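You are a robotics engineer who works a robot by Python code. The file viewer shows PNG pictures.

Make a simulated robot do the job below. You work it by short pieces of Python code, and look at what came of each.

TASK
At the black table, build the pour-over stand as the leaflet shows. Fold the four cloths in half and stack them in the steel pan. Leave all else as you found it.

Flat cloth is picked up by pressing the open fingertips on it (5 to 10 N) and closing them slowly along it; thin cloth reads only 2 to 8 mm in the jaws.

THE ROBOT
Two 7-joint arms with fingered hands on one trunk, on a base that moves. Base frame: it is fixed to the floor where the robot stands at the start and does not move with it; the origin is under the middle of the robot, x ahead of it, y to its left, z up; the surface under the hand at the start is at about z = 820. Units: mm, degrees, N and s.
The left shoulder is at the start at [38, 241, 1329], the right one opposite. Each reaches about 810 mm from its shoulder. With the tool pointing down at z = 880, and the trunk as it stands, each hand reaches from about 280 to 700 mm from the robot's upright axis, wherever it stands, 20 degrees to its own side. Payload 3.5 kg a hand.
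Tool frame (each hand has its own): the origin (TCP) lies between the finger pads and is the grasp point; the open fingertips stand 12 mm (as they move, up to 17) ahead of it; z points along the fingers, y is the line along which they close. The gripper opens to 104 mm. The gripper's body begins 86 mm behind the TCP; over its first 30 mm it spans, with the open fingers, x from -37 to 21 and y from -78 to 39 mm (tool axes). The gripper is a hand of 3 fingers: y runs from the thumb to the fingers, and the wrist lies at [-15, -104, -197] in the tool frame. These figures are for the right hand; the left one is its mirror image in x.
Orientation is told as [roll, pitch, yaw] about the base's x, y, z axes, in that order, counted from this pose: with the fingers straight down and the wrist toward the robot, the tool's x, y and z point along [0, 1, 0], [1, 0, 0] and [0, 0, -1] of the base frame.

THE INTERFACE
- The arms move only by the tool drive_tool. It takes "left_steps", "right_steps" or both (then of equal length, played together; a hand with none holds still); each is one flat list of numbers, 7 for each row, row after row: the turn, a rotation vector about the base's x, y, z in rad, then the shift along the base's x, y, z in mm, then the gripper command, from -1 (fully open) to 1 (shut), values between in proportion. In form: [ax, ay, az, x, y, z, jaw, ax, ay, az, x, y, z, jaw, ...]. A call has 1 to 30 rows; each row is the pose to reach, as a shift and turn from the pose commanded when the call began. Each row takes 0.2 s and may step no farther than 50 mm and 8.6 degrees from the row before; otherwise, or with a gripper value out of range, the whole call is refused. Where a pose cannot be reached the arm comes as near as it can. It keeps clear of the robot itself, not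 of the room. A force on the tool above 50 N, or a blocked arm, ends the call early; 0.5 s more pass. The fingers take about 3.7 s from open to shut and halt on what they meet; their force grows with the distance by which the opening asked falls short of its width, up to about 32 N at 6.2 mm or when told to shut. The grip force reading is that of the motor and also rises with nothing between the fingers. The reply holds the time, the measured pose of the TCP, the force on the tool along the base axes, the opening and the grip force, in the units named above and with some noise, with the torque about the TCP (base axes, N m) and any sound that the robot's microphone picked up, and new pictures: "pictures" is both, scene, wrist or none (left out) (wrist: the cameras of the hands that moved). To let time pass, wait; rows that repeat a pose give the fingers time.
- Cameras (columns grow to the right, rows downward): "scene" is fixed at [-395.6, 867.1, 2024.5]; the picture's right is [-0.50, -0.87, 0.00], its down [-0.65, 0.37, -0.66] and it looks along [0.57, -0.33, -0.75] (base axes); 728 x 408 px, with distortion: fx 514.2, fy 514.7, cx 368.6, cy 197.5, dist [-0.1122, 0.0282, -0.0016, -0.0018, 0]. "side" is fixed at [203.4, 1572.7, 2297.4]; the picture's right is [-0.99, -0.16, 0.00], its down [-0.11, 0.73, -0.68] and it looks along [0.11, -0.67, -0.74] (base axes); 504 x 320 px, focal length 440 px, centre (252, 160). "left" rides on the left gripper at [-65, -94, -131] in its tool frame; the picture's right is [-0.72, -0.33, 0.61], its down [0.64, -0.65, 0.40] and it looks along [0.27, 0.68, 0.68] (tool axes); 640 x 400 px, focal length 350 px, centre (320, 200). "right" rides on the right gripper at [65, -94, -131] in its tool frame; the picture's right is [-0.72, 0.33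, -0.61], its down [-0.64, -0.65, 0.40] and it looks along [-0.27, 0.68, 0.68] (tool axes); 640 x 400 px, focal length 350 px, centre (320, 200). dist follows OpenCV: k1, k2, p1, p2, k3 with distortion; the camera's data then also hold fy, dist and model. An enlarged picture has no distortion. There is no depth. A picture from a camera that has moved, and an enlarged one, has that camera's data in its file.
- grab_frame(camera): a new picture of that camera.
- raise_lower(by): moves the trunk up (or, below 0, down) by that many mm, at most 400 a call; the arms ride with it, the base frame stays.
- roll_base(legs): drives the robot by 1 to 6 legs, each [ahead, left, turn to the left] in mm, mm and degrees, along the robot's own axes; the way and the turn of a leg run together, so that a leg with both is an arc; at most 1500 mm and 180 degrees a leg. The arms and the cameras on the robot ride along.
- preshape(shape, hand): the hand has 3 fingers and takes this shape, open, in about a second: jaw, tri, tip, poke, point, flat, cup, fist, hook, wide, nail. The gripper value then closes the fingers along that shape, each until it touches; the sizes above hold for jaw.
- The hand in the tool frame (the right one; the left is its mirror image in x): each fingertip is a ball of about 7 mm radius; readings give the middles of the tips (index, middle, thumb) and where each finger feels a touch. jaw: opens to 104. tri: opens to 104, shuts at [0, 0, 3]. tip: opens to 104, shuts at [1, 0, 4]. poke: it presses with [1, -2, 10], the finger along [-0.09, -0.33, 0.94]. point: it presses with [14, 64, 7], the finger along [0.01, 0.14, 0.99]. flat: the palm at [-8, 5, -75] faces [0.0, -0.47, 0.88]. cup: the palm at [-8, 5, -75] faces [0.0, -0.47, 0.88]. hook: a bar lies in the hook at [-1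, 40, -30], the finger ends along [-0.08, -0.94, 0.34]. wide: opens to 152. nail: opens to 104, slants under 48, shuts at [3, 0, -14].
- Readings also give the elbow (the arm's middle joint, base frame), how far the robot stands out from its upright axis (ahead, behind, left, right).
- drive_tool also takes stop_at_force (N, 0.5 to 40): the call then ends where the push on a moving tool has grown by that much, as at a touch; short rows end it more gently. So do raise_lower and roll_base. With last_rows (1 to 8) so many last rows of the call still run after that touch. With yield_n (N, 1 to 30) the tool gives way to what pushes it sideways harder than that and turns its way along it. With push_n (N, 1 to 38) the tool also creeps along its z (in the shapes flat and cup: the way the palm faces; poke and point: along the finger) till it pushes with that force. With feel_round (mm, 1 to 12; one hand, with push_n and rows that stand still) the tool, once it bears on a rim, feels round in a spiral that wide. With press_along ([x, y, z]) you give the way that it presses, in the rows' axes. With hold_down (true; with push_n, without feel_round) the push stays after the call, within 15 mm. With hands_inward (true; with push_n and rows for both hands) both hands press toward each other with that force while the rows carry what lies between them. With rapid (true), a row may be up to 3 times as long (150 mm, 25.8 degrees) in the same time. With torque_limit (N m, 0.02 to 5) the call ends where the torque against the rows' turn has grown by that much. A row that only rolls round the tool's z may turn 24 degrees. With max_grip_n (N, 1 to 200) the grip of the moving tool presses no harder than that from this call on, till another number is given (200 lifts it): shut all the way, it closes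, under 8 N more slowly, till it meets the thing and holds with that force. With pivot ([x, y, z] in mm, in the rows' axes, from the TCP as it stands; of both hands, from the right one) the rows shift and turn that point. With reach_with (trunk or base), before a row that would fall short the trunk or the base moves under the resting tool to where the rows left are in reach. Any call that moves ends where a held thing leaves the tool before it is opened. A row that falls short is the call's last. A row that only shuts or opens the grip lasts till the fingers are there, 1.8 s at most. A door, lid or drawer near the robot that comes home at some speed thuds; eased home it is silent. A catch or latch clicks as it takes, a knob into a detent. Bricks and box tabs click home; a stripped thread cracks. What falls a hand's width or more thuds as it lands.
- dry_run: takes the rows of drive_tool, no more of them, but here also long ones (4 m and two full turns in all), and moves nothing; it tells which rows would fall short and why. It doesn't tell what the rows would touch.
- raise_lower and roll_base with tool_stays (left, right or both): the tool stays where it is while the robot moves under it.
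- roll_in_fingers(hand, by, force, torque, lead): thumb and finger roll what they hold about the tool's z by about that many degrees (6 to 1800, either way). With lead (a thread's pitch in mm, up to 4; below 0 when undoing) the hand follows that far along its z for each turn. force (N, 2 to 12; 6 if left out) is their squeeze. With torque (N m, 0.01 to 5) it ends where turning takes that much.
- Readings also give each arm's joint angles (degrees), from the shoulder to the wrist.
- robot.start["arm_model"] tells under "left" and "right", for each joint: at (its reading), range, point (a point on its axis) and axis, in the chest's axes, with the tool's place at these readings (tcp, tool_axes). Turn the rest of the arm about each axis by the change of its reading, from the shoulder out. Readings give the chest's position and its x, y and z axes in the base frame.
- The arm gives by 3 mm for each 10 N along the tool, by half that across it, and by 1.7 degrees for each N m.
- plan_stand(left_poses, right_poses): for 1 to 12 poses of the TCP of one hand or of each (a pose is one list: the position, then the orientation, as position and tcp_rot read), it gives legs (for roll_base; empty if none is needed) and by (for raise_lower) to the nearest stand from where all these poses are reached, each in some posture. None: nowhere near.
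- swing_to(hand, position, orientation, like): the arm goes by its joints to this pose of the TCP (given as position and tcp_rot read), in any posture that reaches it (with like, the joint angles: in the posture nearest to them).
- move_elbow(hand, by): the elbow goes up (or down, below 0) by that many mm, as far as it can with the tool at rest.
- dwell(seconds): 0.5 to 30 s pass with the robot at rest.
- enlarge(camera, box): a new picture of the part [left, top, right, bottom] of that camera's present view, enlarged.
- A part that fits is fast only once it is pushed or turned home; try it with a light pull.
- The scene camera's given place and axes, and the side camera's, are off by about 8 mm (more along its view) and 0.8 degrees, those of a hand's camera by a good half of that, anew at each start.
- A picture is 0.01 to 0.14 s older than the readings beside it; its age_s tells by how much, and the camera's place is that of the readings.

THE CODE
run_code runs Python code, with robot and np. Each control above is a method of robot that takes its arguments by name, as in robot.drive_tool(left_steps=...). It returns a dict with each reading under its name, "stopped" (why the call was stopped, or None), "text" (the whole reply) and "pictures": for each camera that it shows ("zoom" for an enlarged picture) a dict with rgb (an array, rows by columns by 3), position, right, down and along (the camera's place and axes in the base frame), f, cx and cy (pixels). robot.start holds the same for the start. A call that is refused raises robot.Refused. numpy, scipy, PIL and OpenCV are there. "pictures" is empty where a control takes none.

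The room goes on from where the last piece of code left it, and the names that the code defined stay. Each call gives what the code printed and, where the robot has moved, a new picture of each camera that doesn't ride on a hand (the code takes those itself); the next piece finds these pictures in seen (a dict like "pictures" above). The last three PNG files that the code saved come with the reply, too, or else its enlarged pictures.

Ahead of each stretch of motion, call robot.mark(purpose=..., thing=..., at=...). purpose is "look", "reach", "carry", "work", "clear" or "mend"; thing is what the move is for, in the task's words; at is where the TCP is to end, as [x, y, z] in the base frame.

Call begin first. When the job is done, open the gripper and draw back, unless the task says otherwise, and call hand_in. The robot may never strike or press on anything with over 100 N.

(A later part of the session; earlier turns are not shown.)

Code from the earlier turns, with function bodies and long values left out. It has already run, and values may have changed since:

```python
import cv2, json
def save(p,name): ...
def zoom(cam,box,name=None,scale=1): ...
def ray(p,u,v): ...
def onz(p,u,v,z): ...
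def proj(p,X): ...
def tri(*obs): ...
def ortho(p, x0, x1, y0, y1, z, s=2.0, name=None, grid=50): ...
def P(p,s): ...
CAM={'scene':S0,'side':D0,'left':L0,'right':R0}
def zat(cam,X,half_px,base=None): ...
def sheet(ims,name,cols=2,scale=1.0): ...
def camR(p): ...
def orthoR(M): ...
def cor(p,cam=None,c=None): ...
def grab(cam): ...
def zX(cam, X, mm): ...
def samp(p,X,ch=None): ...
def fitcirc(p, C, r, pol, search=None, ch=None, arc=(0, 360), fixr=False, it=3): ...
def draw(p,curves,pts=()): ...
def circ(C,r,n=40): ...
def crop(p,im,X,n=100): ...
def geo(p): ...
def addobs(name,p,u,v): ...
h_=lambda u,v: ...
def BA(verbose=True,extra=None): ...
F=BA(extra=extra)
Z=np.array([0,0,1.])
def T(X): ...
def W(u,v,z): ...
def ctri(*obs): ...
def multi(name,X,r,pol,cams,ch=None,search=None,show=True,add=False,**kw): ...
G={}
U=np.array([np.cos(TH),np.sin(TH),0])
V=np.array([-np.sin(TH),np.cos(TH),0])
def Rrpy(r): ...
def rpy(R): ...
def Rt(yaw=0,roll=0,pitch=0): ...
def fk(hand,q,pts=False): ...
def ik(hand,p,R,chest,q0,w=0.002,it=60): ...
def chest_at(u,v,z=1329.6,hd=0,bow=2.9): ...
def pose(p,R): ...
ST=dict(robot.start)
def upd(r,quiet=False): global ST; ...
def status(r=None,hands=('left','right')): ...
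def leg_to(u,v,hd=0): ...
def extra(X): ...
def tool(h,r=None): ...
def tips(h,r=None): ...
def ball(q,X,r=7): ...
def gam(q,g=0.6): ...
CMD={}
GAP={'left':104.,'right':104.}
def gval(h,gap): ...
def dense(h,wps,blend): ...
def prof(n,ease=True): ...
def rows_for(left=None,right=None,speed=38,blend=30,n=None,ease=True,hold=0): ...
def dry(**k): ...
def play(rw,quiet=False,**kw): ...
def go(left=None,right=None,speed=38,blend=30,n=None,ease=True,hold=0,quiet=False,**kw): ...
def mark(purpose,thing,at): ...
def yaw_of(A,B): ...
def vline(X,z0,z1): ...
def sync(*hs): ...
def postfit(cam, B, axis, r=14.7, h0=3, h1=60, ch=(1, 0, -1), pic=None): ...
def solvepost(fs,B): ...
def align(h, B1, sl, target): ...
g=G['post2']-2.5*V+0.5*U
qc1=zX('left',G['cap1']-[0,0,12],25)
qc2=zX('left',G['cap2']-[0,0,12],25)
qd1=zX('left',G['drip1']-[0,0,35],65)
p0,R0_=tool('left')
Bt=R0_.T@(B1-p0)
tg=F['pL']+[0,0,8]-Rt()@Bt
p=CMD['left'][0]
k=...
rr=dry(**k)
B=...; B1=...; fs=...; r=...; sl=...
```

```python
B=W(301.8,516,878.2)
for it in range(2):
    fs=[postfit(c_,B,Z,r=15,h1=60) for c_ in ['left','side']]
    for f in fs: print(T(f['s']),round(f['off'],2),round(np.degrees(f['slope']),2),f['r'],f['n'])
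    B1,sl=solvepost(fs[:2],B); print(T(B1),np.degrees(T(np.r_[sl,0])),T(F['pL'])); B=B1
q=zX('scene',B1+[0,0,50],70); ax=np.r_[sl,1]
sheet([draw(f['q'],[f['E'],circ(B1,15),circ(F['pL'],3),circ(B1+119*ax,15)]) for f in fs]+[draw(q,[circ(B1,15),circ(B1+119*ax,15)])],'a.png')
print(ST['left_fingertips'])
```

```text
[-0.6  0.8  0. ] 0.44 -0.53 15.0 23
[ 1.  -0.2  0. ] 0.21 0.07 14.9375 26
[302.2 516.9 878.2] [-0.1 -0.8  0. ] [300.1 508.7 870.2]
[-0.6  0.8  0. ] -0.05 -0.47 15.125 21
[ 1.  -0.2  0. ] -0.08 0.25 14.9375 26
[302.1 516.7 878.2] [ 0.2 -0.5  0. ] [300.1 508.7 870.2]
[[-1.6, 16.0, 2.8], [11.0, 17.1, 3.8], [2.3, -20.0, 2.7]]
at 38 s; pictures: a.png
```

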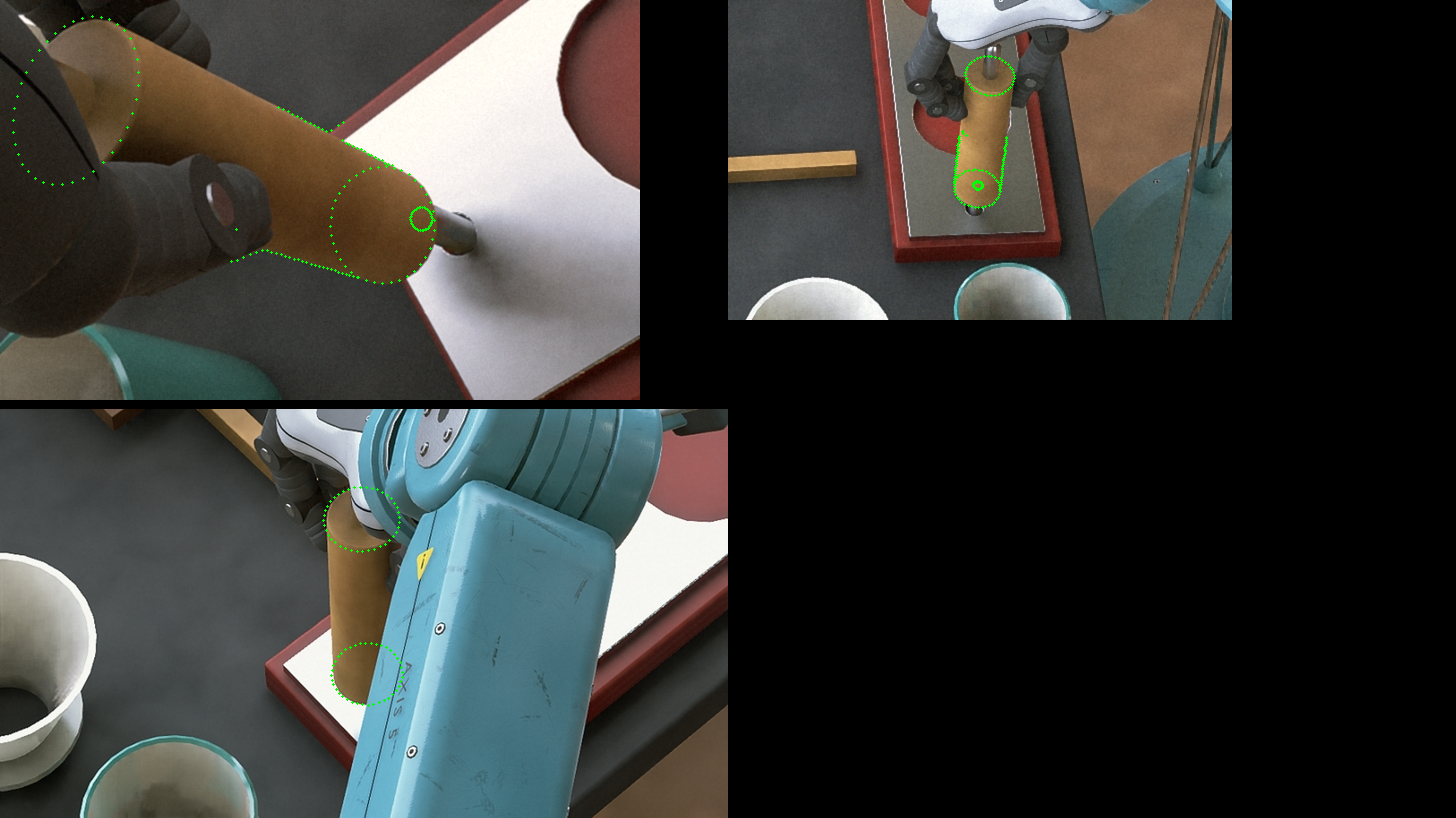

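```python
sl=np.tan(np.radians(1))*(0.0*U-1.2*V)[:2]
pn,Rn=align('left',B1,sl,F['pL']+[0,0,4])
r=go(left=[(pn,Rn,None),(pn-[0,0,33],None,None)],speed=6,blend=1,stop_at_force=10)
print('foot z',tool('left')[0][2]-95.5)
grab('left'); B=F['pL'].copy(); B[2]=844.3
fs=[postfit(c_,B,Z,r=15,h1=55) for c_ in ['left','side']]
B1,sl=solvepost(fs,B); print(T(B1),np.degrees(T(np.r_[sl,0])))
sheet([draw(f['q'],[circ(B1,15)]) for f in fs],'a.png')
```

```text
lag left [ 0.5 -0.7  3.1]
t=40.2 stopped: None base [-125.5, 239.5, 11.1] chest [-105.2, 241.2, 1330.1]
  left T [302.2 501.3 939.9] rpy [-1.2 -0.2  0. ] F [-0.4 -0.9  5.2] gap 19.4 gf 32.0 elb [   7.5  726.6 1135. ] q [  9.  52. -36. 129.  15. -71.  56.]
  ! left_touch: [[1.4, 11.4, 2.2], [9.7, 12.6, 4.2], [3.5, -15.8, 2.8]] | left joints allow a turn about the tool's z of: [240.0, -80.0]
foot z 844.4
[300.  508.3 844.3] [0.7 1.2 0. ]
at 40 s; pictures: scene, side, a.png
```

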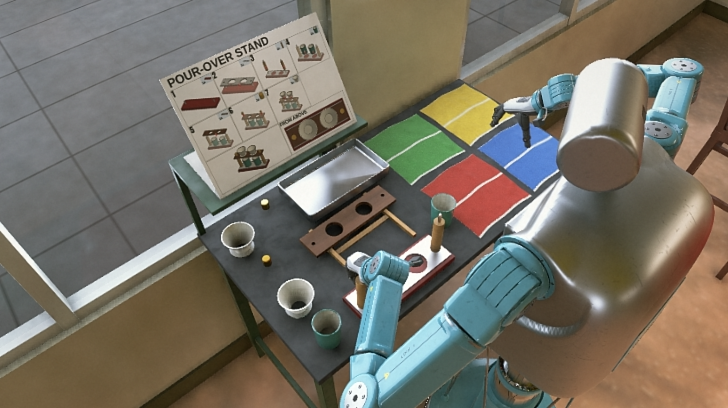

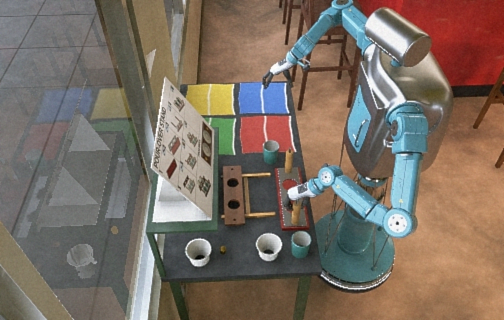

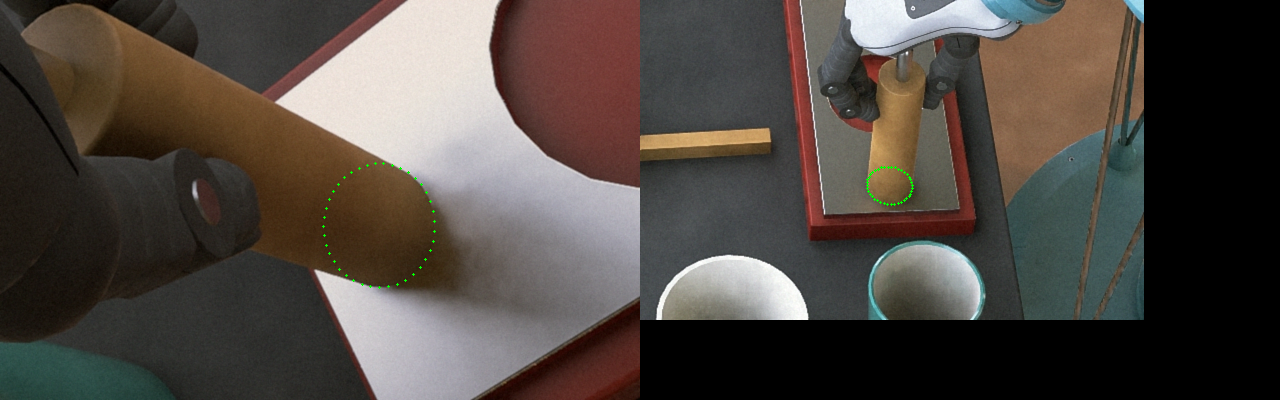

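```python
ims=[]
G['cup1']=multi('cup1',G['cup1'],35.5,-1,['scene','side'],ch=[0,1,0])
G['cup2']=multi('cup2',G['cup2'],35.5,-1,['scene','side'],ch=[-1,1,0.5],search=4)
qs=[]
for n in ['cup1','cup2']:
  for cam in ['scene','side']:
    q=zX(cam,G[n]-[0,0,42],80); d=(G[n]-q['position'])@q['along']
    qs.append(cv2.resize(crop(q,draw(dict(q,rgb=gam(q)),[circ(G[n],35.5),circ([G[n][0],G[n][1],819.5],31)]),G[n]-[0,0,42],int(70*q['f']/d)),(360,360)))
sheet(qs,'a.png',cols=4)
sheet([draw(dict(q_,rgb=gam(q_)),[circ(G[n],10.5),circ(G[n]-[0,0,26],11)]) for q_,n in ((qc1,'cap1'),(qc2,'cap2'))]+[draw(qd1,[circ(G['drip1'],47),circ(G['drip1']-[0,0,71],37)])],'b.png')
```

```text
cup1 [('scene', [166.0, 673.3, 904.5], np.float64(34.97), 0.2), ('side', [165.6, 673.3, 904.5], np.float64(35.83), 0.16)]
   -> [165.7 673.4 904.9] [0.1, 0.1] T [294.4 627.9 904.9]
cup2 [('scene', [336.4, 211.0, 904.5], np.float64(35.84), 0.07), ('side', [337.5, 211.2, 904.5], np.float64(35.76), 0.18)]
   -> [337.5 209.9 903. ] [0.2, 0.2] T [372.1 139.7 903. ]
at 40 s; pictures: a.png, b.png
```

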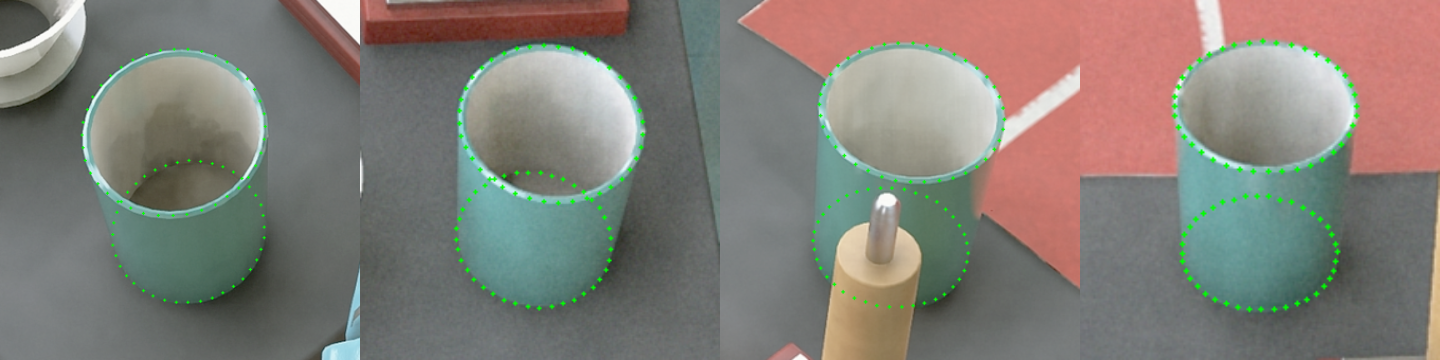

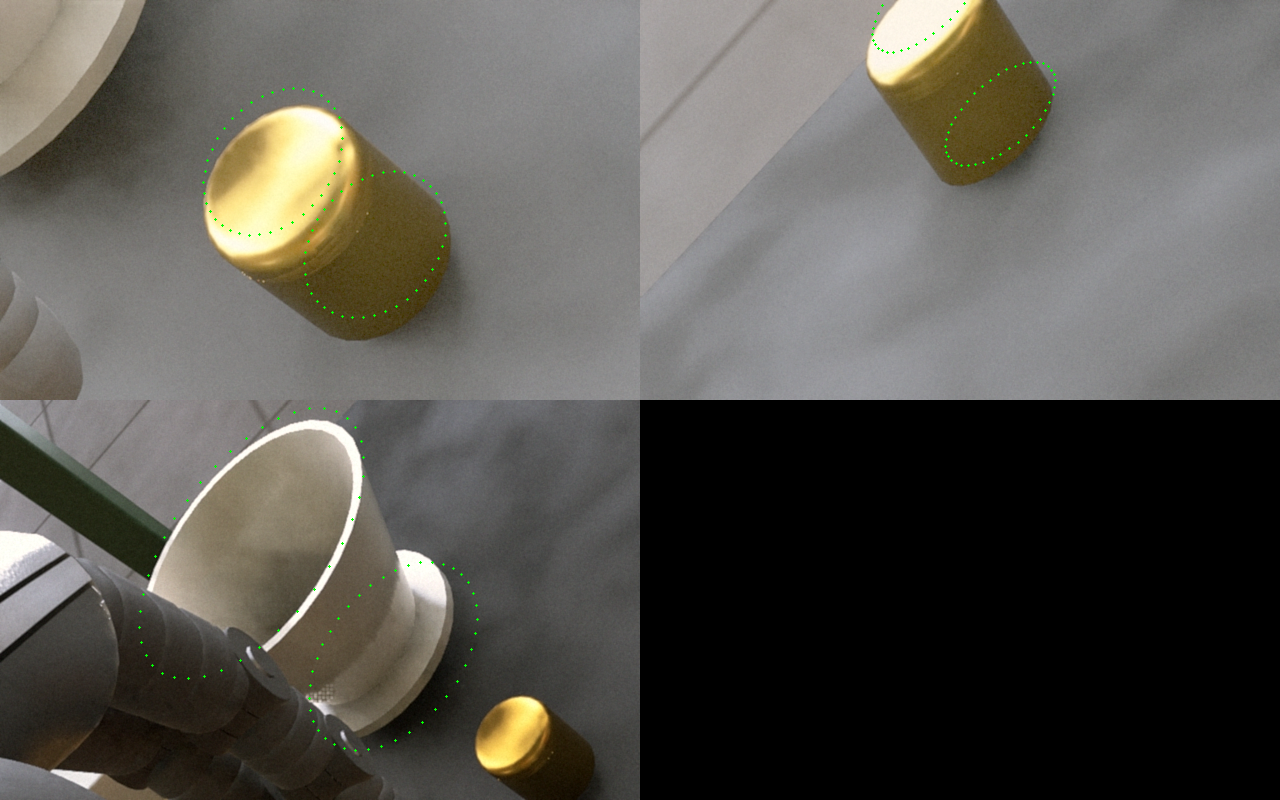

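```python
mark('clear','second wooden post',W(296,590,945))
p,R=tool('left')
r=go(left=[(p+[0,0,0.5],None,62)],n=1,hold=1,quiet=True); print(ST['left_finger_gap'])
sync('right'); CMD['right']=(CMD['right'][0],Rt())
gL=G['cup1']-2.5*V; gL[2]=893
RR=Rt(25); gR=G['cup2']+RR@[2.5,0,0]; gR[2]=893
mark('reach','green cups',gL)
k=dict(left=[(W(299,560,950),Rt(),80),(gL+[0,0,45],Rt(),90),(gL+[0,0,25],Rt(),90)],right=[(gR+[0,0,80]-20*V,RR,92),(gR+[0,0,25],RR,92)],blend=35,speed=38)
rr=dry(**k)
if 'every row' in rr['text'] and ST['left_finger_gap']>50:
    r=go(**k)
    r=go(left=[(gL,None,None)],right=[(gR,None,None)],n=4,stop_at_force=6)
    grab('left');grab('right'); sheet([CAM['left'],CAM['right'],zX('side',gL,70),zX('side',gR,70)],'a.png')
```

```text
31.3
dry: 9 rows; every row is in reach
left fingertips at the last pose, as now bent (base frame): [[190.0, 675.0, 915.0], [189.0, 688.0, 914.0], [138.0, 667.0, 915.0]]
right fingertips at the last pose, as now bent (base frame): [[379.0, 251.0, 915.0], [390.0, 238.0, 914.0], [288.0, 177.0, 916.0]]
at 41 s; pictures: scene, side
```

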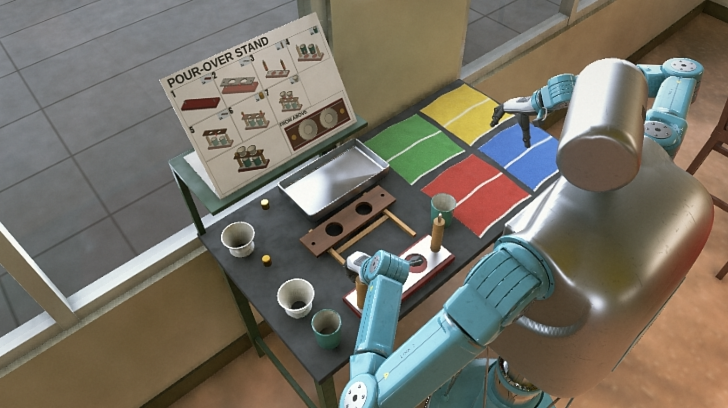

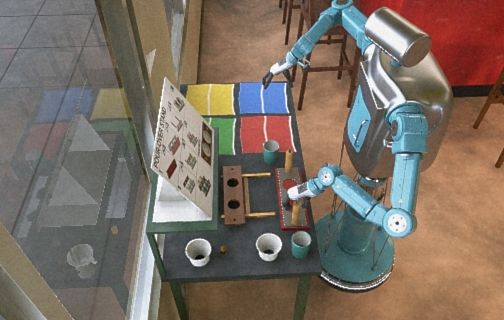

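```python
def grip(quiet=True,**kw):
    hs={h:kw.pop(h) for h in ('left','right') if h in kw}
    r=play({h:np.array([[0,0,0,0,0,0,gval(h,g)]]) for h,g in hs.items()},quiet,**kw)
    print('grip',{h:(ST[h+'_finger_gap'],ST[h+'_finger_force'],ST.get(h+'_touch')) for h in hs},'t',ST['clock']); return r
grip(left=62)
if ST['left_finger_gap']>50:
    r=go(**k)
    r=go(left=[(gL,None,None)],right=[(gR,None,None)],n=4,stop_at_force=6)
    grab('left');grab('right'); sheet([CAM['left'],CAM['right'],zX('side',gL,70),zX('side',gR,70)],'a.png')
```

```text
grip {'left': (61.6, 0.0, None)} t 41.9
t=44.1 stopped: None base [-125.5, 239.5, 11.1] chest [-104.8, 241.6, 1329.2]
  left T [294.3 625.2 917.8] rpy [-0.2  0.1  0. ] F [ 0.1 -0.8  0.5] gap 89.6 gf 0.0 elb [ -25.   783.1 1225.1] q [ -6.  73. -27. 120.  24. -44.  57.]
  right T [370.7 142.1 918. ] rpy [-0.1  0.3 25. ] F [-0.6  0.2 -0.1] gap 90.4 gf 0.1 elb [ 187.9 -156.9 1221. ] q [  69.   40. -102.  108.   27.  -51.   67.]
  ! left joints allow a turn about the tool's z of: [20.0, -120.0] | right joints allow a turn about the tool's z of: [140.0, -30.0]
t=45.6 stopped: None base [-125.5, 239.5, 11.1] chest [-104.8, 241.6, 1329.3]
  left T [294.4 625.3 893.4] rpy [-0.2  0.1  0. ] F [ 0.  -0.4  0.6] gap 89.6 gf 0.0 elb [ -27.8  774.5 1205. ] q [ -5.  69. -28. 116.  21. -43.  55.]
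  right T [370.6 142.1 893.6] rpy [-0.1  0.3 25. ] F [-0.3 -0.4  0.5] gap 90.4 gf 0.1 elb [ 185.  -151.2 1206. ] q [  65.   39. -102.  104.   24.  -48.   68.]
  ! left joints allow a turn about the tool's z of: [20.0, -90.0] | right joints allow a turn about the tool's z of: [150.0, -40.0]
at 46 s; pictures: scene, side, a.png
```

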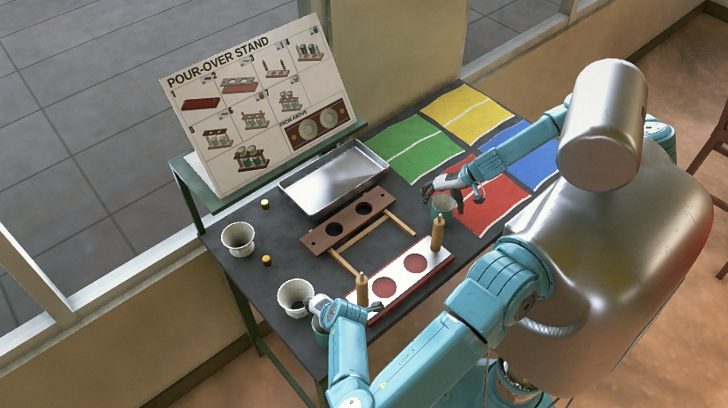

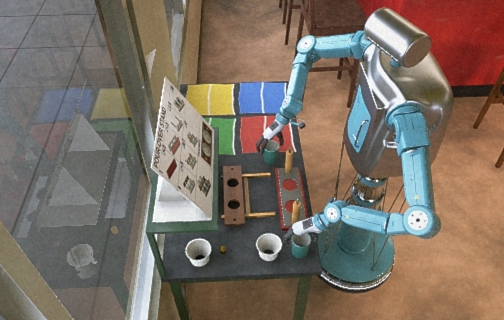

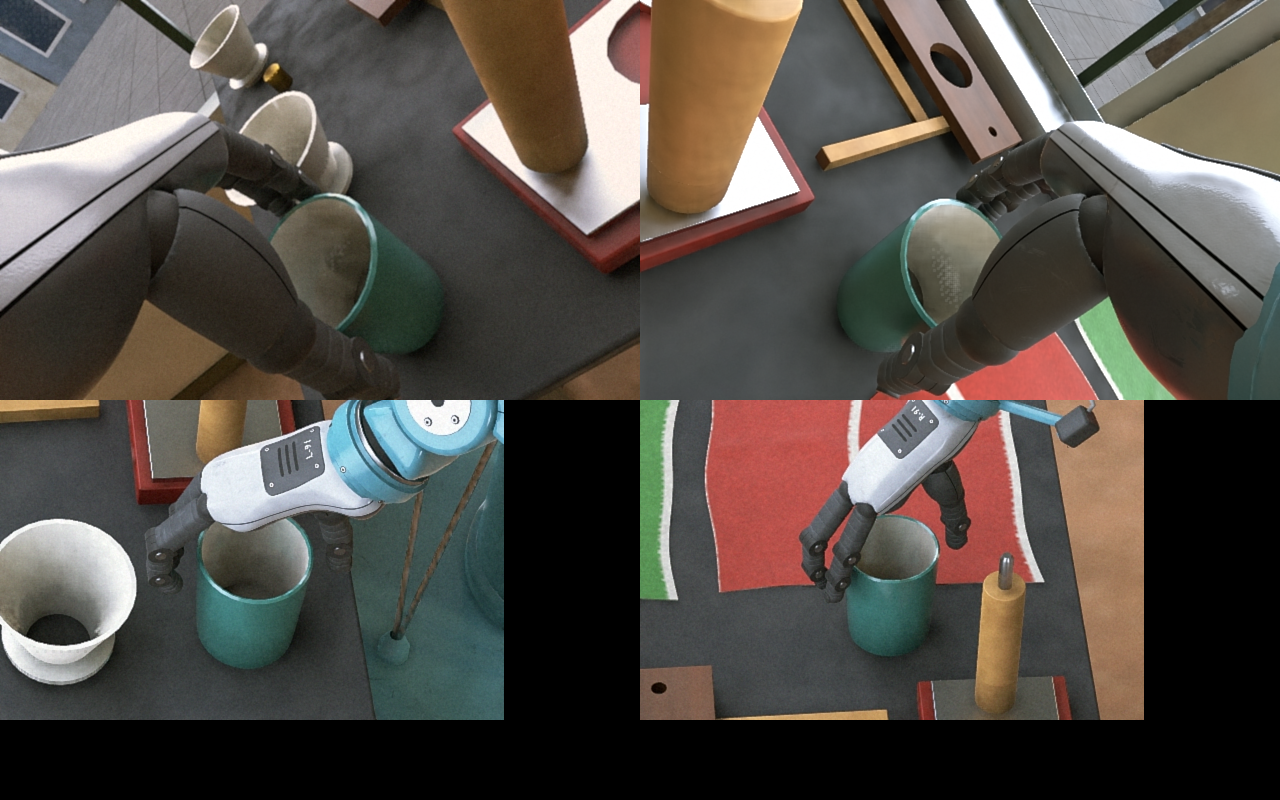

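```python
grip(left=0,right=0,max_grip_n=18)
if min(ST['left_finger_force'],ST['right_finger_force'])<12: grip(left=0,right=0)
hL=np.array([F['hL'][0],F['hL'][1],838.3]); hR=np.array([F['hR'][0],F['hR'][1],838.3])
pl,Rl=tool('left'); pr,Rr=tool('right')
CtL=Rl.T@(np.r_[G['cup1'][:2],819.5]-pl); CtR=Rr.T@(np.r_[G['cup2'][:2],819.5]-pr)
tL=hL+[0,0,14]-Rt()@CtL
mark('carry','green cups',tL-[0,0,14])
pl=CMD['left'][0]; pr=CMD['right'][0]
k=dict(left=[(pl+[0,0,85],None,None),(W(398,545,980),None,None),(W(395,455,960),None,None),(tL+[0,0,22],Rt(),None),(tL,None,None)],right=[(pr+[0,0,50],None,None),(W(395,165,950),None,None)],blend=35,speed=32)
rr=dry(**k)
if 'every row' in rr['text'] and min(ST['left_finger_force'],ST['right_finger_force'])>10:
    r=go(**k); grab('left'); grab('right')
    p1,R1_=tool('left'); B=p1+R1_@CtL; ims=[]
    rim=multi('rim',B+[0,0,84],35.6,-1,['side','left'],ch=[0,1,0],search=4); print('pred',T(B))
    qs=[zX(c_,B+[0,0,20],65) for c_ in ['left','side']]
    sheet([draw(dict(q,rgb=gam(q)),[circ(B,31),circ(B+[0,0,84],35.6)]) for q in qs]+ims,'a.png')
```

```text
grip {'left': (61.6, 18.3, [[-5.3, 34.7, 4.1], [10.1, 34.0, 4.2], [-0.5, -33.6, 3.2]]), 'right': (61.6, 17.8, [[5.0, 34.1, 3.8], [-10.2, 34.0, 4.4], [-0.4, -33.0, 2.8]])} t 47.6
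dry: 14 rows; every row is in reach
left fingertips at the last pose, as now bent (base frame): [[251.0, 481.0, 923.0], [246.0, 498.0, 923.0], [174.0, 471.0, 924.0]]
right fingertips at the last pose, as now bent (base frame): [[382.0, 266.0, 946.0], [393.0, 253.0, 946.0], [324.0, 217.0, 947.0]]
t=50.8 stopped: None base [-125.5, 239.5, 11.1] chest [-104.5, 241.5, 1329.3]
  left T [300.5 428.3 926.6] rpy [-0.2  0.1  0.1] F [ 0.1 -0.5 -1. ] gap 61.6 gf 17.8 elb [  36.4  671.9 1091. ] q [ 15.  39. -48. 126.   5. -81.  58.]
  right T [394.9 164.5 950.1] rpy [-0.1  0.3 25. ] F [-0.1 -0.6 -1.5] gap 59.8 gf 18.4 elb [ 206.7 -139.2 1236. ] q [  73.   36. -100.  105.   34.  -53.   64.]
  ! left_touch: [[-4.7, 34.5, 3.5], [10.2, 33.9, 4.3], [0.1, -33.8, 3.6]] | right_touch: [[5.1, 33.8, 4.2], [-9.6, 34.0, 4.1], [-0.4, -33.9, 3.3]] | left joints allow a turn about the tool's z of: [250.0, -70.0] | right joints allow a turn about the tool's z of: [170.0, -30.0]
rim [('side', [211.2, 481.3, 936.6], np.float64(35.4), 0.38), ('left', [210.6, 480.8, 936.6], np.float64(34.83), 0.22)]
   -> [211.  481.1 936.2] [0.1, 0.1] T [301.2 430.4 936.2]
pred [300.4 431.  852.6]
at 51 s; pictures: scene, side, a.png
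```

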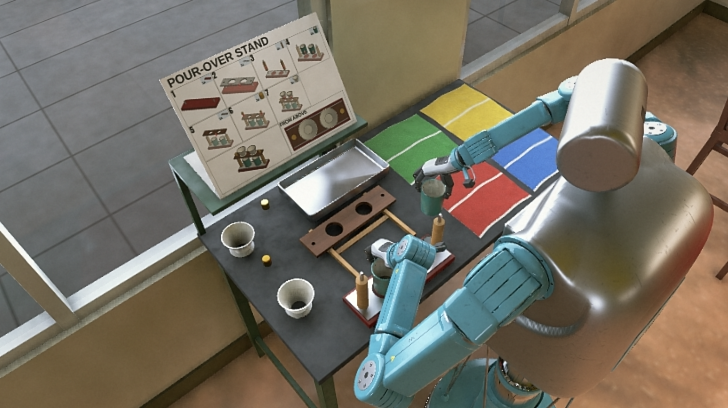

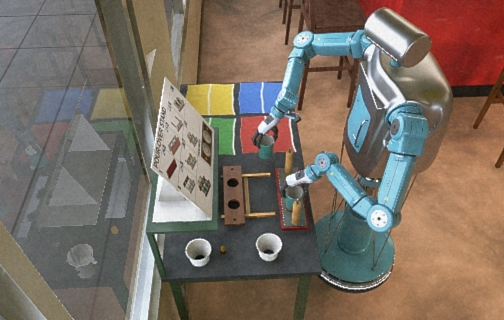

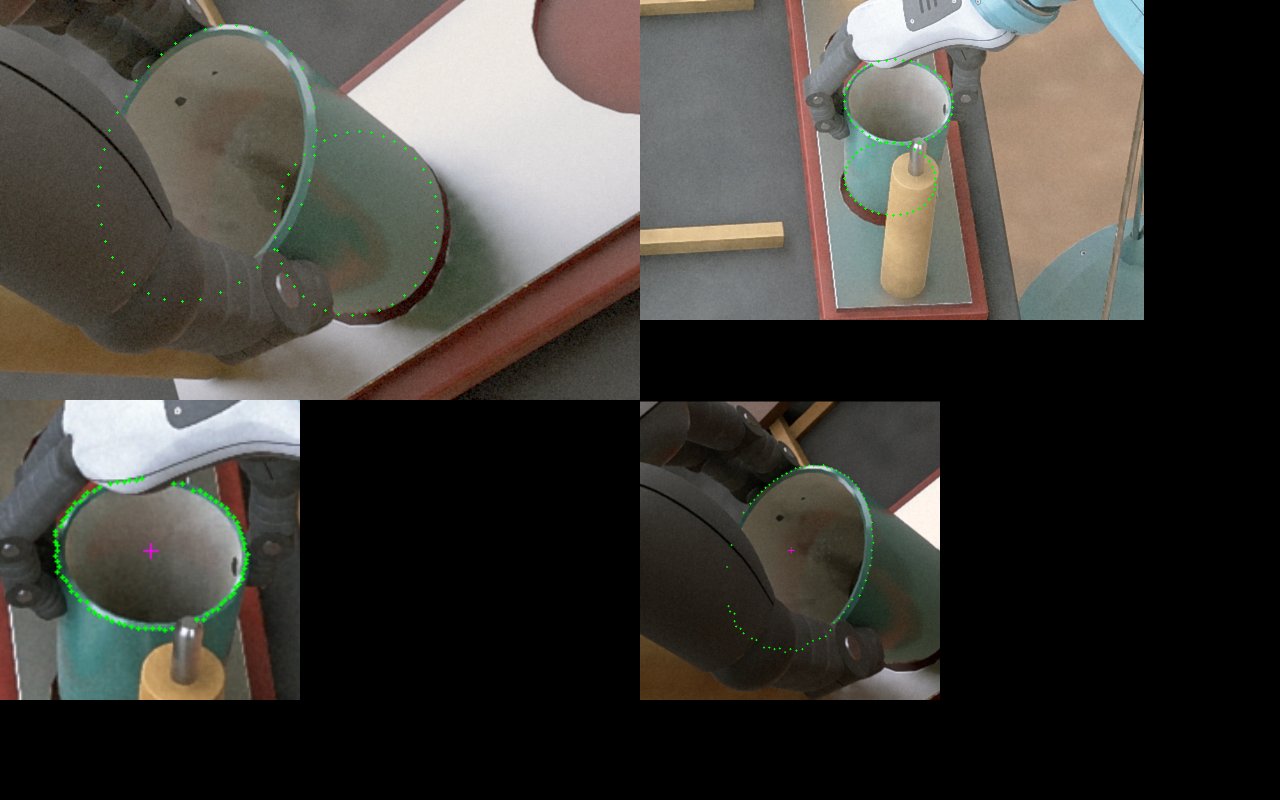

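```python
p=CMD['left'][0]+1.3*V
r=go(left=[(p-[0,0,4],None,None),(p-[0,0,16],None,None)],speed=6,blend=1,stop_at_force=6)
print('cup foot z',tool('left')[0][2]-CtL[2])
if tool('left')[0][2]-CtL[2]<840.5:
    mark('clear','left green cup',W(460,480,975))
    grip(left=90)
    sync('left'); p=CMD['left'][0]
    tR=hR+[0,0,14]-RR@CtR
    mark('carry','right green cup',tR-[0,0,14])
    k=dict(left=[(p+[0,0,50],Rt(),None),(W(400,440,975),None,None),(W(480,450,960),Rt(1),None)],right=[(W(402,235,952),None,None),(W(385,305,950),None,None),(tR+[0,0,20],None,None),(tR,None,None)],blend=30,speed=28)
    rr=dry(**k)
```

```text
lag left [ 0.2 -1.   2.9]
t=51.9 stopped: None base [-125.5, 239.5, 11.1] chest [-105.0, 241.2, 1329.4]
  left T [301.1 429.4 913.2] rpy [-0.3  0.   0. ] F [-0.1 -0.6  3.7] gap 61.6 gf 18.0 elb [  32.2  671.7 1089. ] q [ 14.  39. -48. 124.   4. -79.  58.]
  ! left_touch: [[-5.5, 34.7, 4.2], [9.1, 33.8, 4.2], [-0.1, -32.6, 3.4]] | right_touch: [[5.5, 34.3, 4.0], [-10.6, 33.9, 4.3], [-1.0, -33.3, 2.9]] | left joints allow a turn about the tool's z of: [250.0, -70.0]
cup foot z 839.2099167120216
grip {'left': (91.8, 0.1, None)} t 54.0
  cmd offset left [-0.   0.5 -2.5]
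dry: 11 rows; every row is in reach
left fingertips at the last pose, as now bent (base frame): [[435.0, 541.0, 956.0], [431.0, 557.0, 956.0], [331.0, 524.0, 956.0]]
right fingertips at the last pose, as now bent (base frame): [[258.0, 398.0, 922.0], [269.0, 385.0, 922.0], [200.0, 348.0, 923.0]]
at 54 s; pictures: scene, side
```

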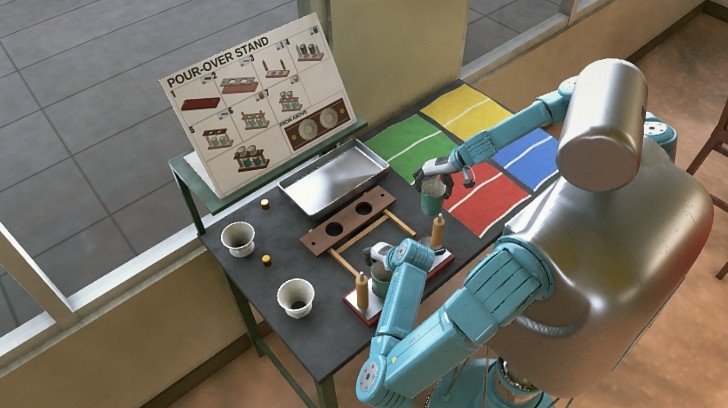

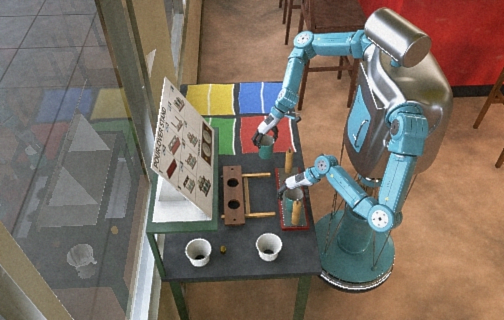

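```python
def stagger(rw,delay):
    n=max(len(v)+delay.get(h,0) for h,v in rw.items()); out={}
    for h,v in rw.items():
        first=np.r_[0,0,0,0,0,0,gval(h,GAP[h])]
        v=np.vstack([np.tile(first,(delay.get(h,0),1)),v]); out[h]=np.vstack([v,np.tile(v[-1],(n-len(v),1))])
    return out
rw=stagger({**rows_for(left=[(p+[0,0,50],Rt(),None),(W(400,440,975),None,None),(W(500,450,950),Rt(1),None)],speed=36),**rows_for(right=k['right'],speed=30)},{'right':3})
cl=[CMD['left'][0]+v[3:6]+Rt()@[-65,-94,-131] for v in rw['left']]; cr=[CMD['right'][0]+v[3:6]+RR@[65,-94,-131] for v in rw['right']]
print(np.linalg.norm(np.array(cl)-cr,axis=1))
r=play(rw); grab('left'); grab('right')
p1,R1_=tool('right'); B=p1+R1_@CtR; ims=[]
rim=multi('rim',B+[0,0,84],35.6,-1,['scene','right'],ch=[0,1,0],search=4); print('pred',T(B),'hole',T(hR))
qs=[zX(c_,B+[0,0,20],65) for c_ in ['right','side','scene']]
sheet([draw(dict(q,rgb=gam(q)),[circ(B,31),circ(B+[0,0,84],35.6)]) for q in qs]+ims,'a.png')
```

```text
[197.2 194.3 189.3 175.1 156.3 139.9 136.9 142.8 161.  184.6 210.2 224.7
 225.6]
t=57.0 stopped: None base [-125.5, 239.5, 11.1] chest [-104.7, 241.7, 1329.3]
  left T [500.  450.3 949.3] rpy [-0.1 -0.1  0.8] F [ 0.1 -0.2  0.2] gap 92.2 gf 0.1 elb [ 157.6  609.9 1123. ] q [ 42.  26. -43.  84.  21. -69.  39.]
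  right T [298.8 318.9 926.6] rpy [-0.1  0.3 25. ] F [-0.1  0.6 -1.4] gap 59.8 gf 18.0 elb [ 228.1  -11.9 1182. ] q [  65.   11. -102.  104.   22.  -73.   82.]
  ! right_touch: [[4.6, 34.6, 3.7], [-9.8, 33.7, 3.5], [-0.6, -33.9, 3.5]] | left joints allow a turn about the tool's z of: [90.0, -90.0] | right joints allow a turn about the tool's z of: [110.0, -50.0]
rim [('scene', [233.4, 368.8, 936.8], np.float64(34.68), 0.2), ('right', [232.9, 370.3, 936.8], np.float64(34.18), 0.34)]
   -> [231.8 370.  938.6] [0.5, 0.5] T [299.9 317.4 938.6]
pred [300.2 316.7 852.8] hole [301.1 316.5 838.3]
at 57 s; pictures: scene, side, a.png
```

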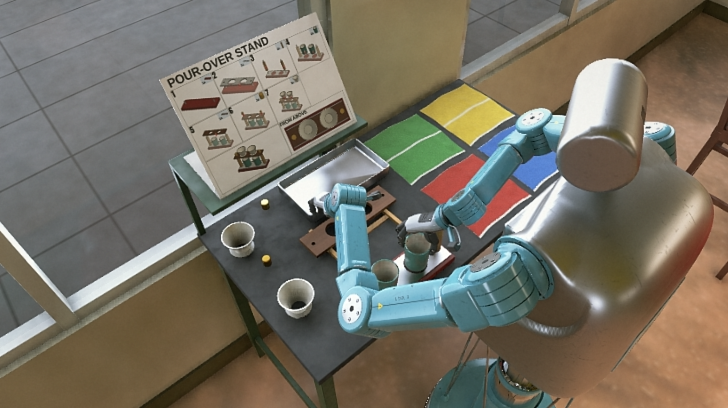

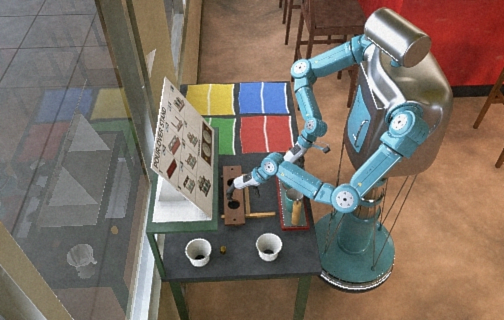

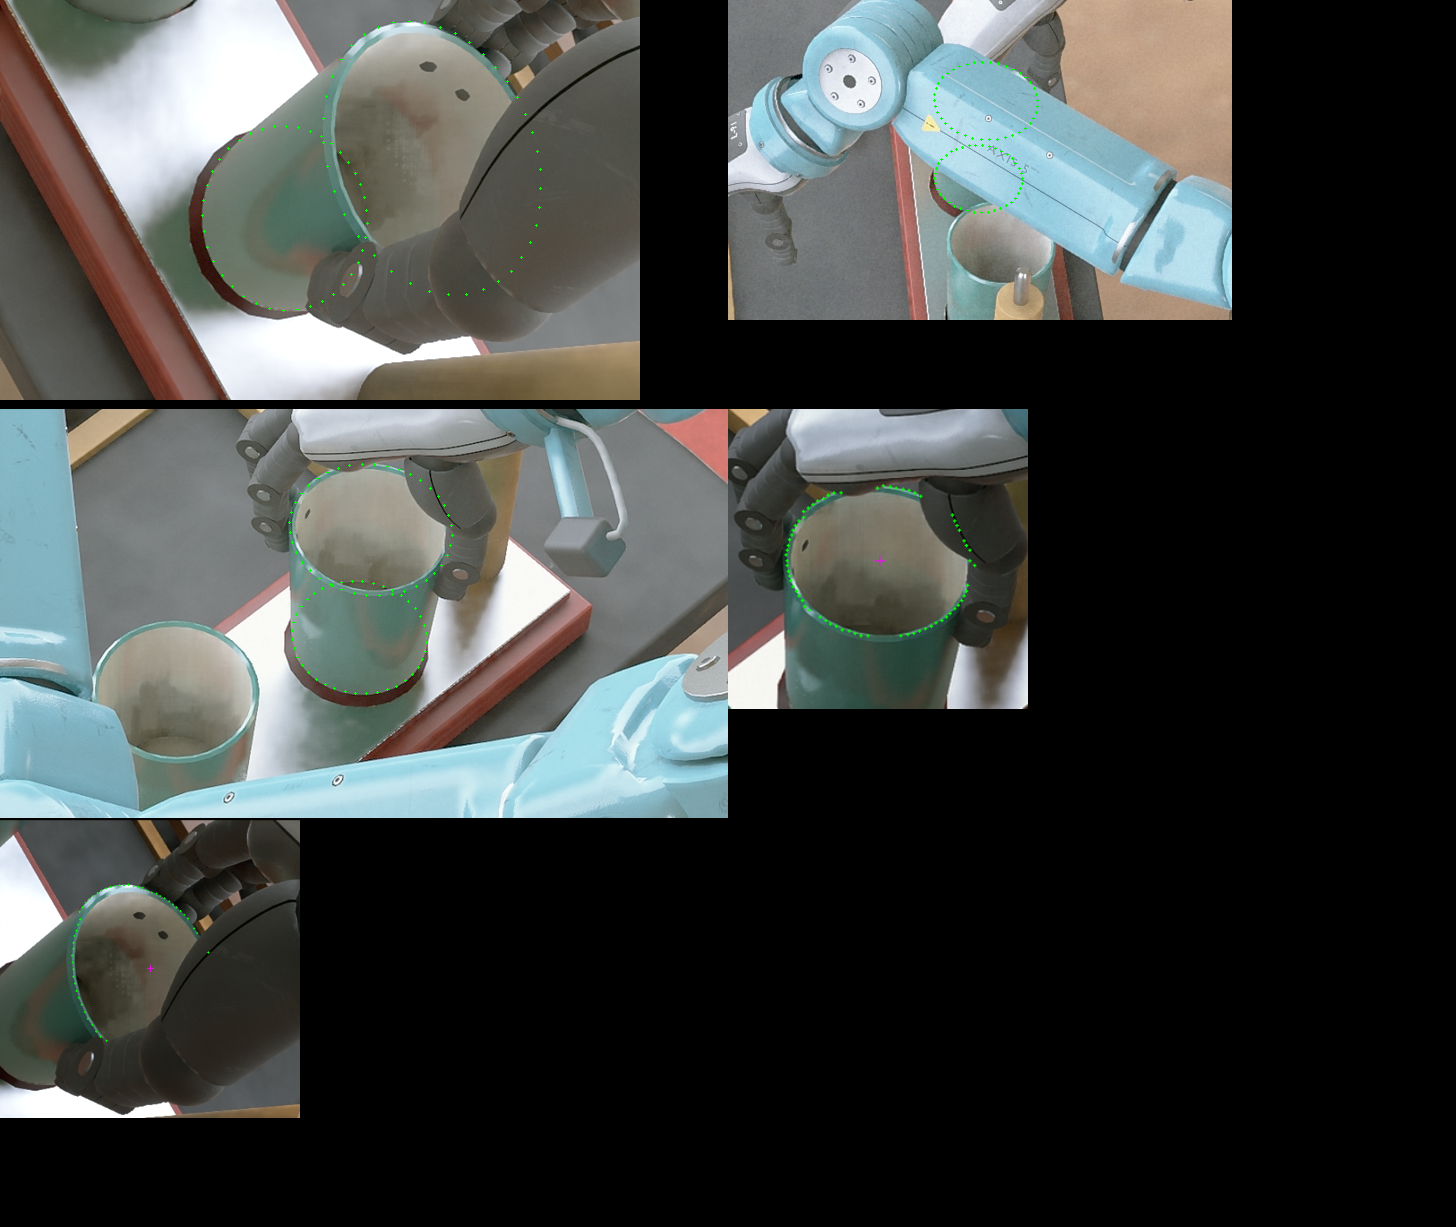

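```python
p=CMD['right'][0]+0.6*U
r=go(right=[(p-[0,0,4],None,None),(p-[0,0,15.5],None,None)],speed=6,blend=1,stop_at_force=6)
print('cup foot z',tool('right')[0][2]-CtR[2])
if tool('right')[0][2]-CtR[2]<840.5:
    mark('clear','right green cup',W(330,-30,1060))
    grip(right=86)
grab('left'); ims=[]
print(F['wR'],F['wBR']); multi('wR',F['wR'],6,1,['left']); multi('wBR',F['wBR'],26.3,1,['left'])
print(T(F['wL']),T(F['wR']))
def line(A,B,n=40): return np.linspace(A,B,n)
qs=[zX(c_,W(610,350,850),90) for c_ in ['left','scene']]
sheet([draw(dict(q,rgb=gam(q)),[line(W(617,120,859),W(617,440,859)),line(W(617,120,820),W(617,440,820))]) for q in qs],'a.png')
```

```text
t=58.8 stopped: stopped in row 4 (right hand): the force on the tool changed by as much as was asked; the commanded pose now lies on the row's line, as far along as the tool got base [-125.5, 239.5, 11.1] chest [-104.8, 241.5, 1329.3]
  right T [300.1 318.7 913.3] rpy [-0.1  0.3 25. ] F [ 0.2 -1.1  0.4] gap 59.8 gf 18.0 elb [ 224.2  -11.1 1175. ] q [  64.   10. -103.  102.   20.  -72.   82.]
  ! right_touch: [[4.8, 33.7, 4.4], [-10.0, 34.0, 3.8], [-1.3, -33.5, 2.6]] | right joints allow a turn about the tool's z of: [100.0, -50.0] | stopped in row 4 (right hand): the force on the tool changed by as much as was asked; the commanded pose now lies on the row's line, as far along as the tool got
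cup foot z 839.4983168086117
grip {'right': (87.5, 0.1, None)} t 60.0
[494.  321.2 844.4] [477.  396.1 844.3]
numpy/_core/fromnumeric.py:3860: RuntimeWarning: Mean of empty slice.
  return _methods._mean(a, axis=axis, dtype=dtype,
numpy/_core/_methods.py:144: RuntimeWarning: invalid value encountered in scalar divide
  ret = ret.dtype.type(ret / rcount)
Traceback (most recent call last):
  File "code40", line 9, in <module>
    print(F['wR'],F['wBR']); multi('wR',F['wR'],6,1,['left']); multi('wBR',F['wBR'],26.3,1,['left'])
                             ~~~~~^^^^^^^^^^^^^^^^^^^^^^^^^^^
  File "code10", line 29, in multi
    if show: ims.append(cv2.resize(crop(q,draw(q,[E],[C]),C,n),(300,300)))
                        ~~~~~~~~~~^^^^^^^^^^^^^^^^^^^^^^^^^^^^^^^^^^^^^^^
cv2.error: OpenCV(4.12.0) /io/opencv/modules/imgproc/src/resize.cpp:4208: error: (-215:Assertion failed) !ssize.empty() in function 'resize'
at 60 s; pictures: scene, side, 287_zoom.png
```

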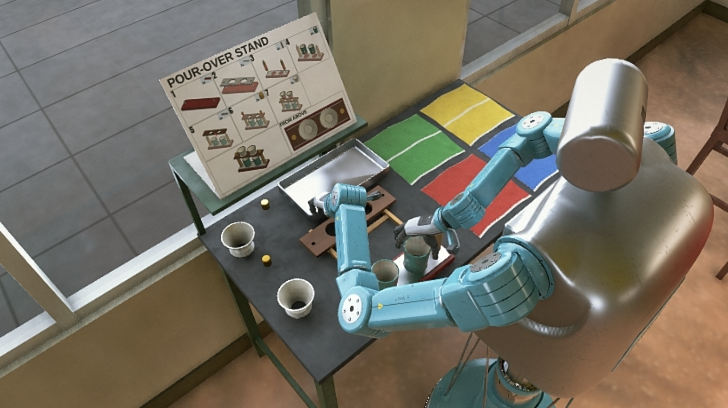

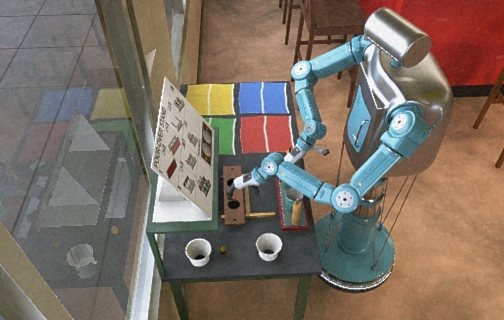

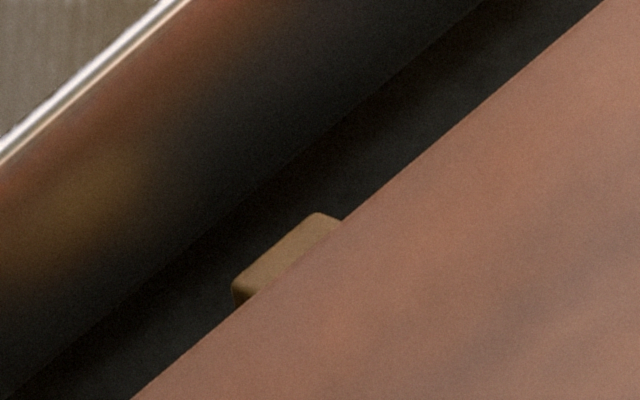

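```python
ims=[]
print(F['wL'],F['wBL']); multi('wL',F['wL'],6,1,['left']); multi('wBL',F['wBL'],26.3,1,['left'])
print(T(F['wL']),T(F['wR']))
def line(A,B,n=40): return np.linspace(A,B,n)
qs=[zX(c_,W(610,380,850),90) for c_ in ['left','scene']]
sheet([draw(dict(q,rgb=gam(q)),[line(W(617,120,859),W(617,440,859)),line(W(617,120,820),W(617,440,820))]) for q in qs],'a.png')
WC=(F['wL']+F['wR'])/2; WY=yaw_of(F['wL'],F['wR']); print(T(WC),WY)
sync('right'); CMD['right']=(CMD['right'][0],RR); p=CMD['right'][0]
k=dict(left=[(WC+[0,0,75]-1*U,Rt(WY),89),(WC+[0,0,35]-1*U,Rt(WY),89)],right=[(p+[0,0,112],None,None),(W(330,-30,1060),Rt(10),None)],blend=30)
dry(**k); dry(left=[(WC+[0,0,75],Rt(WY),89),(WC+[0,0,-2],Rt(WY),89)])
```

```text
[434.7 584.2 844.3] [451.6 509.1 844.3]
wL [('left', [434.7, 584.0, 844.3], np.float64(5.91), 0.09)]
wBL [('left', [451.9, 509.3, 844.3], np.float64(26.39), 0.08)]
[540.7 487.7 844.3] [547.3 218.2 844.4]
[544.  352.9 844.4] 1.3997446314930324
dry: 14 rows; every row is in reach
left fingertips at the last pose, as now bent (base frame): [[515.0, 458.0, 875.0], [512.0, 475.0, 875.0], [411.0, 441.0, 876.0]]
right fingertips at the last pose, as now bent (base frame): [[374.0, 59.0, 1056.0], [380.0, 43.0, 1056.0], [281.0, 16.0, 1057.0]]
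dry: 7 rows; every row is in reach
left fingertips at the last pose, as now bent (base frame): [[516.0, 458.0, 838.0], [513.0, 475.0, 838.0], [412.0, 442.0, 839.0]]
at 60 s; pictures: scene, side, a.png
```

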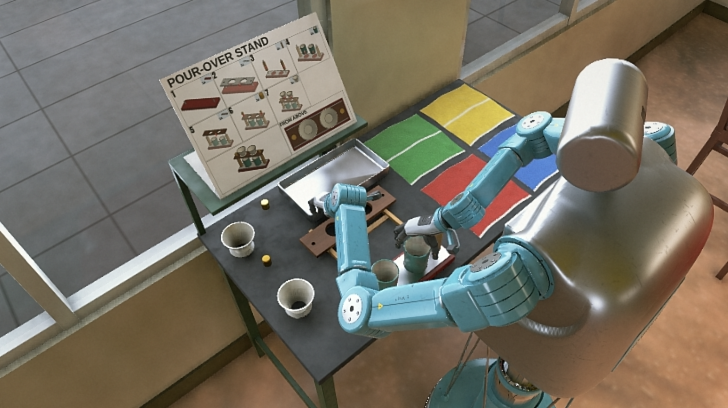

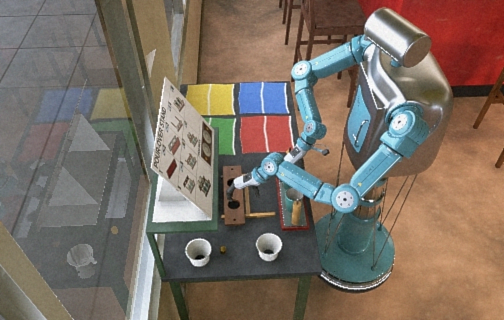

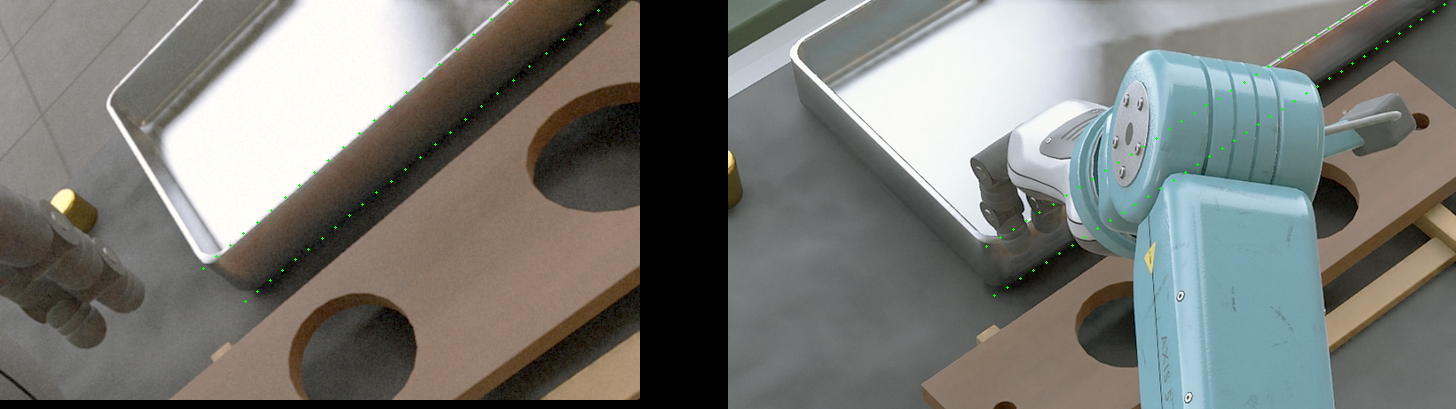

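```python
mark('reach','wooden top board',WC-[0,0,2])
rw=stagger({**rows_for(left=k['left'],speed=30),**rows_for(right=k['right'],speed=38,blend=22)},{'left':6})
r=play(rw)
r=go(left=[(WC+[0,0,-2]-0.7*U,Rt(WY,0,-0.5),None)],speed=12,stop_at_force=7)
if not r['stopped']:
    grip(left=0,max_grip_n=200)
    if ST['left_finger_force']<25: grip(left=0)
grab('left'); grab('right'); ims=[]
print(F['wR']); multi('wR',F['wR'],6,1,['left'])
X=F['pR'].copy(); X[2]=963.6; tR_=multi('topR',X,14.8,-1,['scene','side'])
X=F['pL'].copy(); X[2]=963.6; tL_=multi('topL',X,14.8,-1,['scene','side'])
sheet(ims,'b.png',cols=5); sheet([CAM['left'],zX('side',W(350,370,900),150)],'a.png')
```

```text
t=63.3 stopped: None base [-125.5, 239.6, 11.1] chest [-104.7, 241.7, 1329.0]
  left T [542.9 353.2 878.6] rpy [-0.1  0.   1.3] F [0.3 0.  0.3] gap 88.9 gf 0.1 elb [ 196.6  494.1 1133. ] q [ 49.   3. -48.  48.  11. -53.  42.]
  right T [ 330.4  -29.7 1059.7] rpy [ 0.2  0.3 10.2] F [-0.1 -0.2 -0.3] gap 87.5 gf 0.1 elb [  51.6 -272.4 1306. ] q [ 79.  78. -91. 132.  48. -57.  56.]
  ! left joints allow a turn about the tool's z of: [40.0, -30.0] | right joints allow a turn about the tool's z of: [110.0, -220.0]
t=65.2 stopped: None base [-125.5, 239.5, 11.1] chest [-104.7, 241.5, 1329.0]
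  left T [543.  353.4 841.8] rpy [ 0.  -0.5  1.3] F [ 0.1 -0.4  0.6] gap 88.9 gf 0.0 elb [ 196.6  473.7 1135. ] q [ 50.  -0. -48.  36.   9. -44.  43.]
  ! left joints allow a turn about the tool's z of: [20.0, -20.0]
grip {'left': (74.5, 32.1, [[-5.3, 40.8, 4.3], [11.0, 40.4, 3.7], [0.2, -39.2, 3.2]])} t 66.5
[494.  321.2 844.4]
wR [('left', [493.7, 321.5, 844.4], np.float64(5.96), 0.08)]
topR [('scene', [249.1, 293.7, 963.6], np.float64(14.62), 0.16), ('side', [249.2, 293.3, 963.6], np.float64(14.76), 0.2)]
   -> [249.1 293.6 963.8] [0.1, 0.1] T [301.8 239.1 963.8]
topL [('scene', [194.8, 557.8, 963.6], np.float64(14.67), 0.17), ('side', [194.6, 557.4, 963.6], np.float64(14.81), 0.12)]
   -> [194.6 557.9 964.1] [0.1, 0.1] T [300.1 509.  964.1]
at 66 s; pictures: scene, side, b.png, a.png
```

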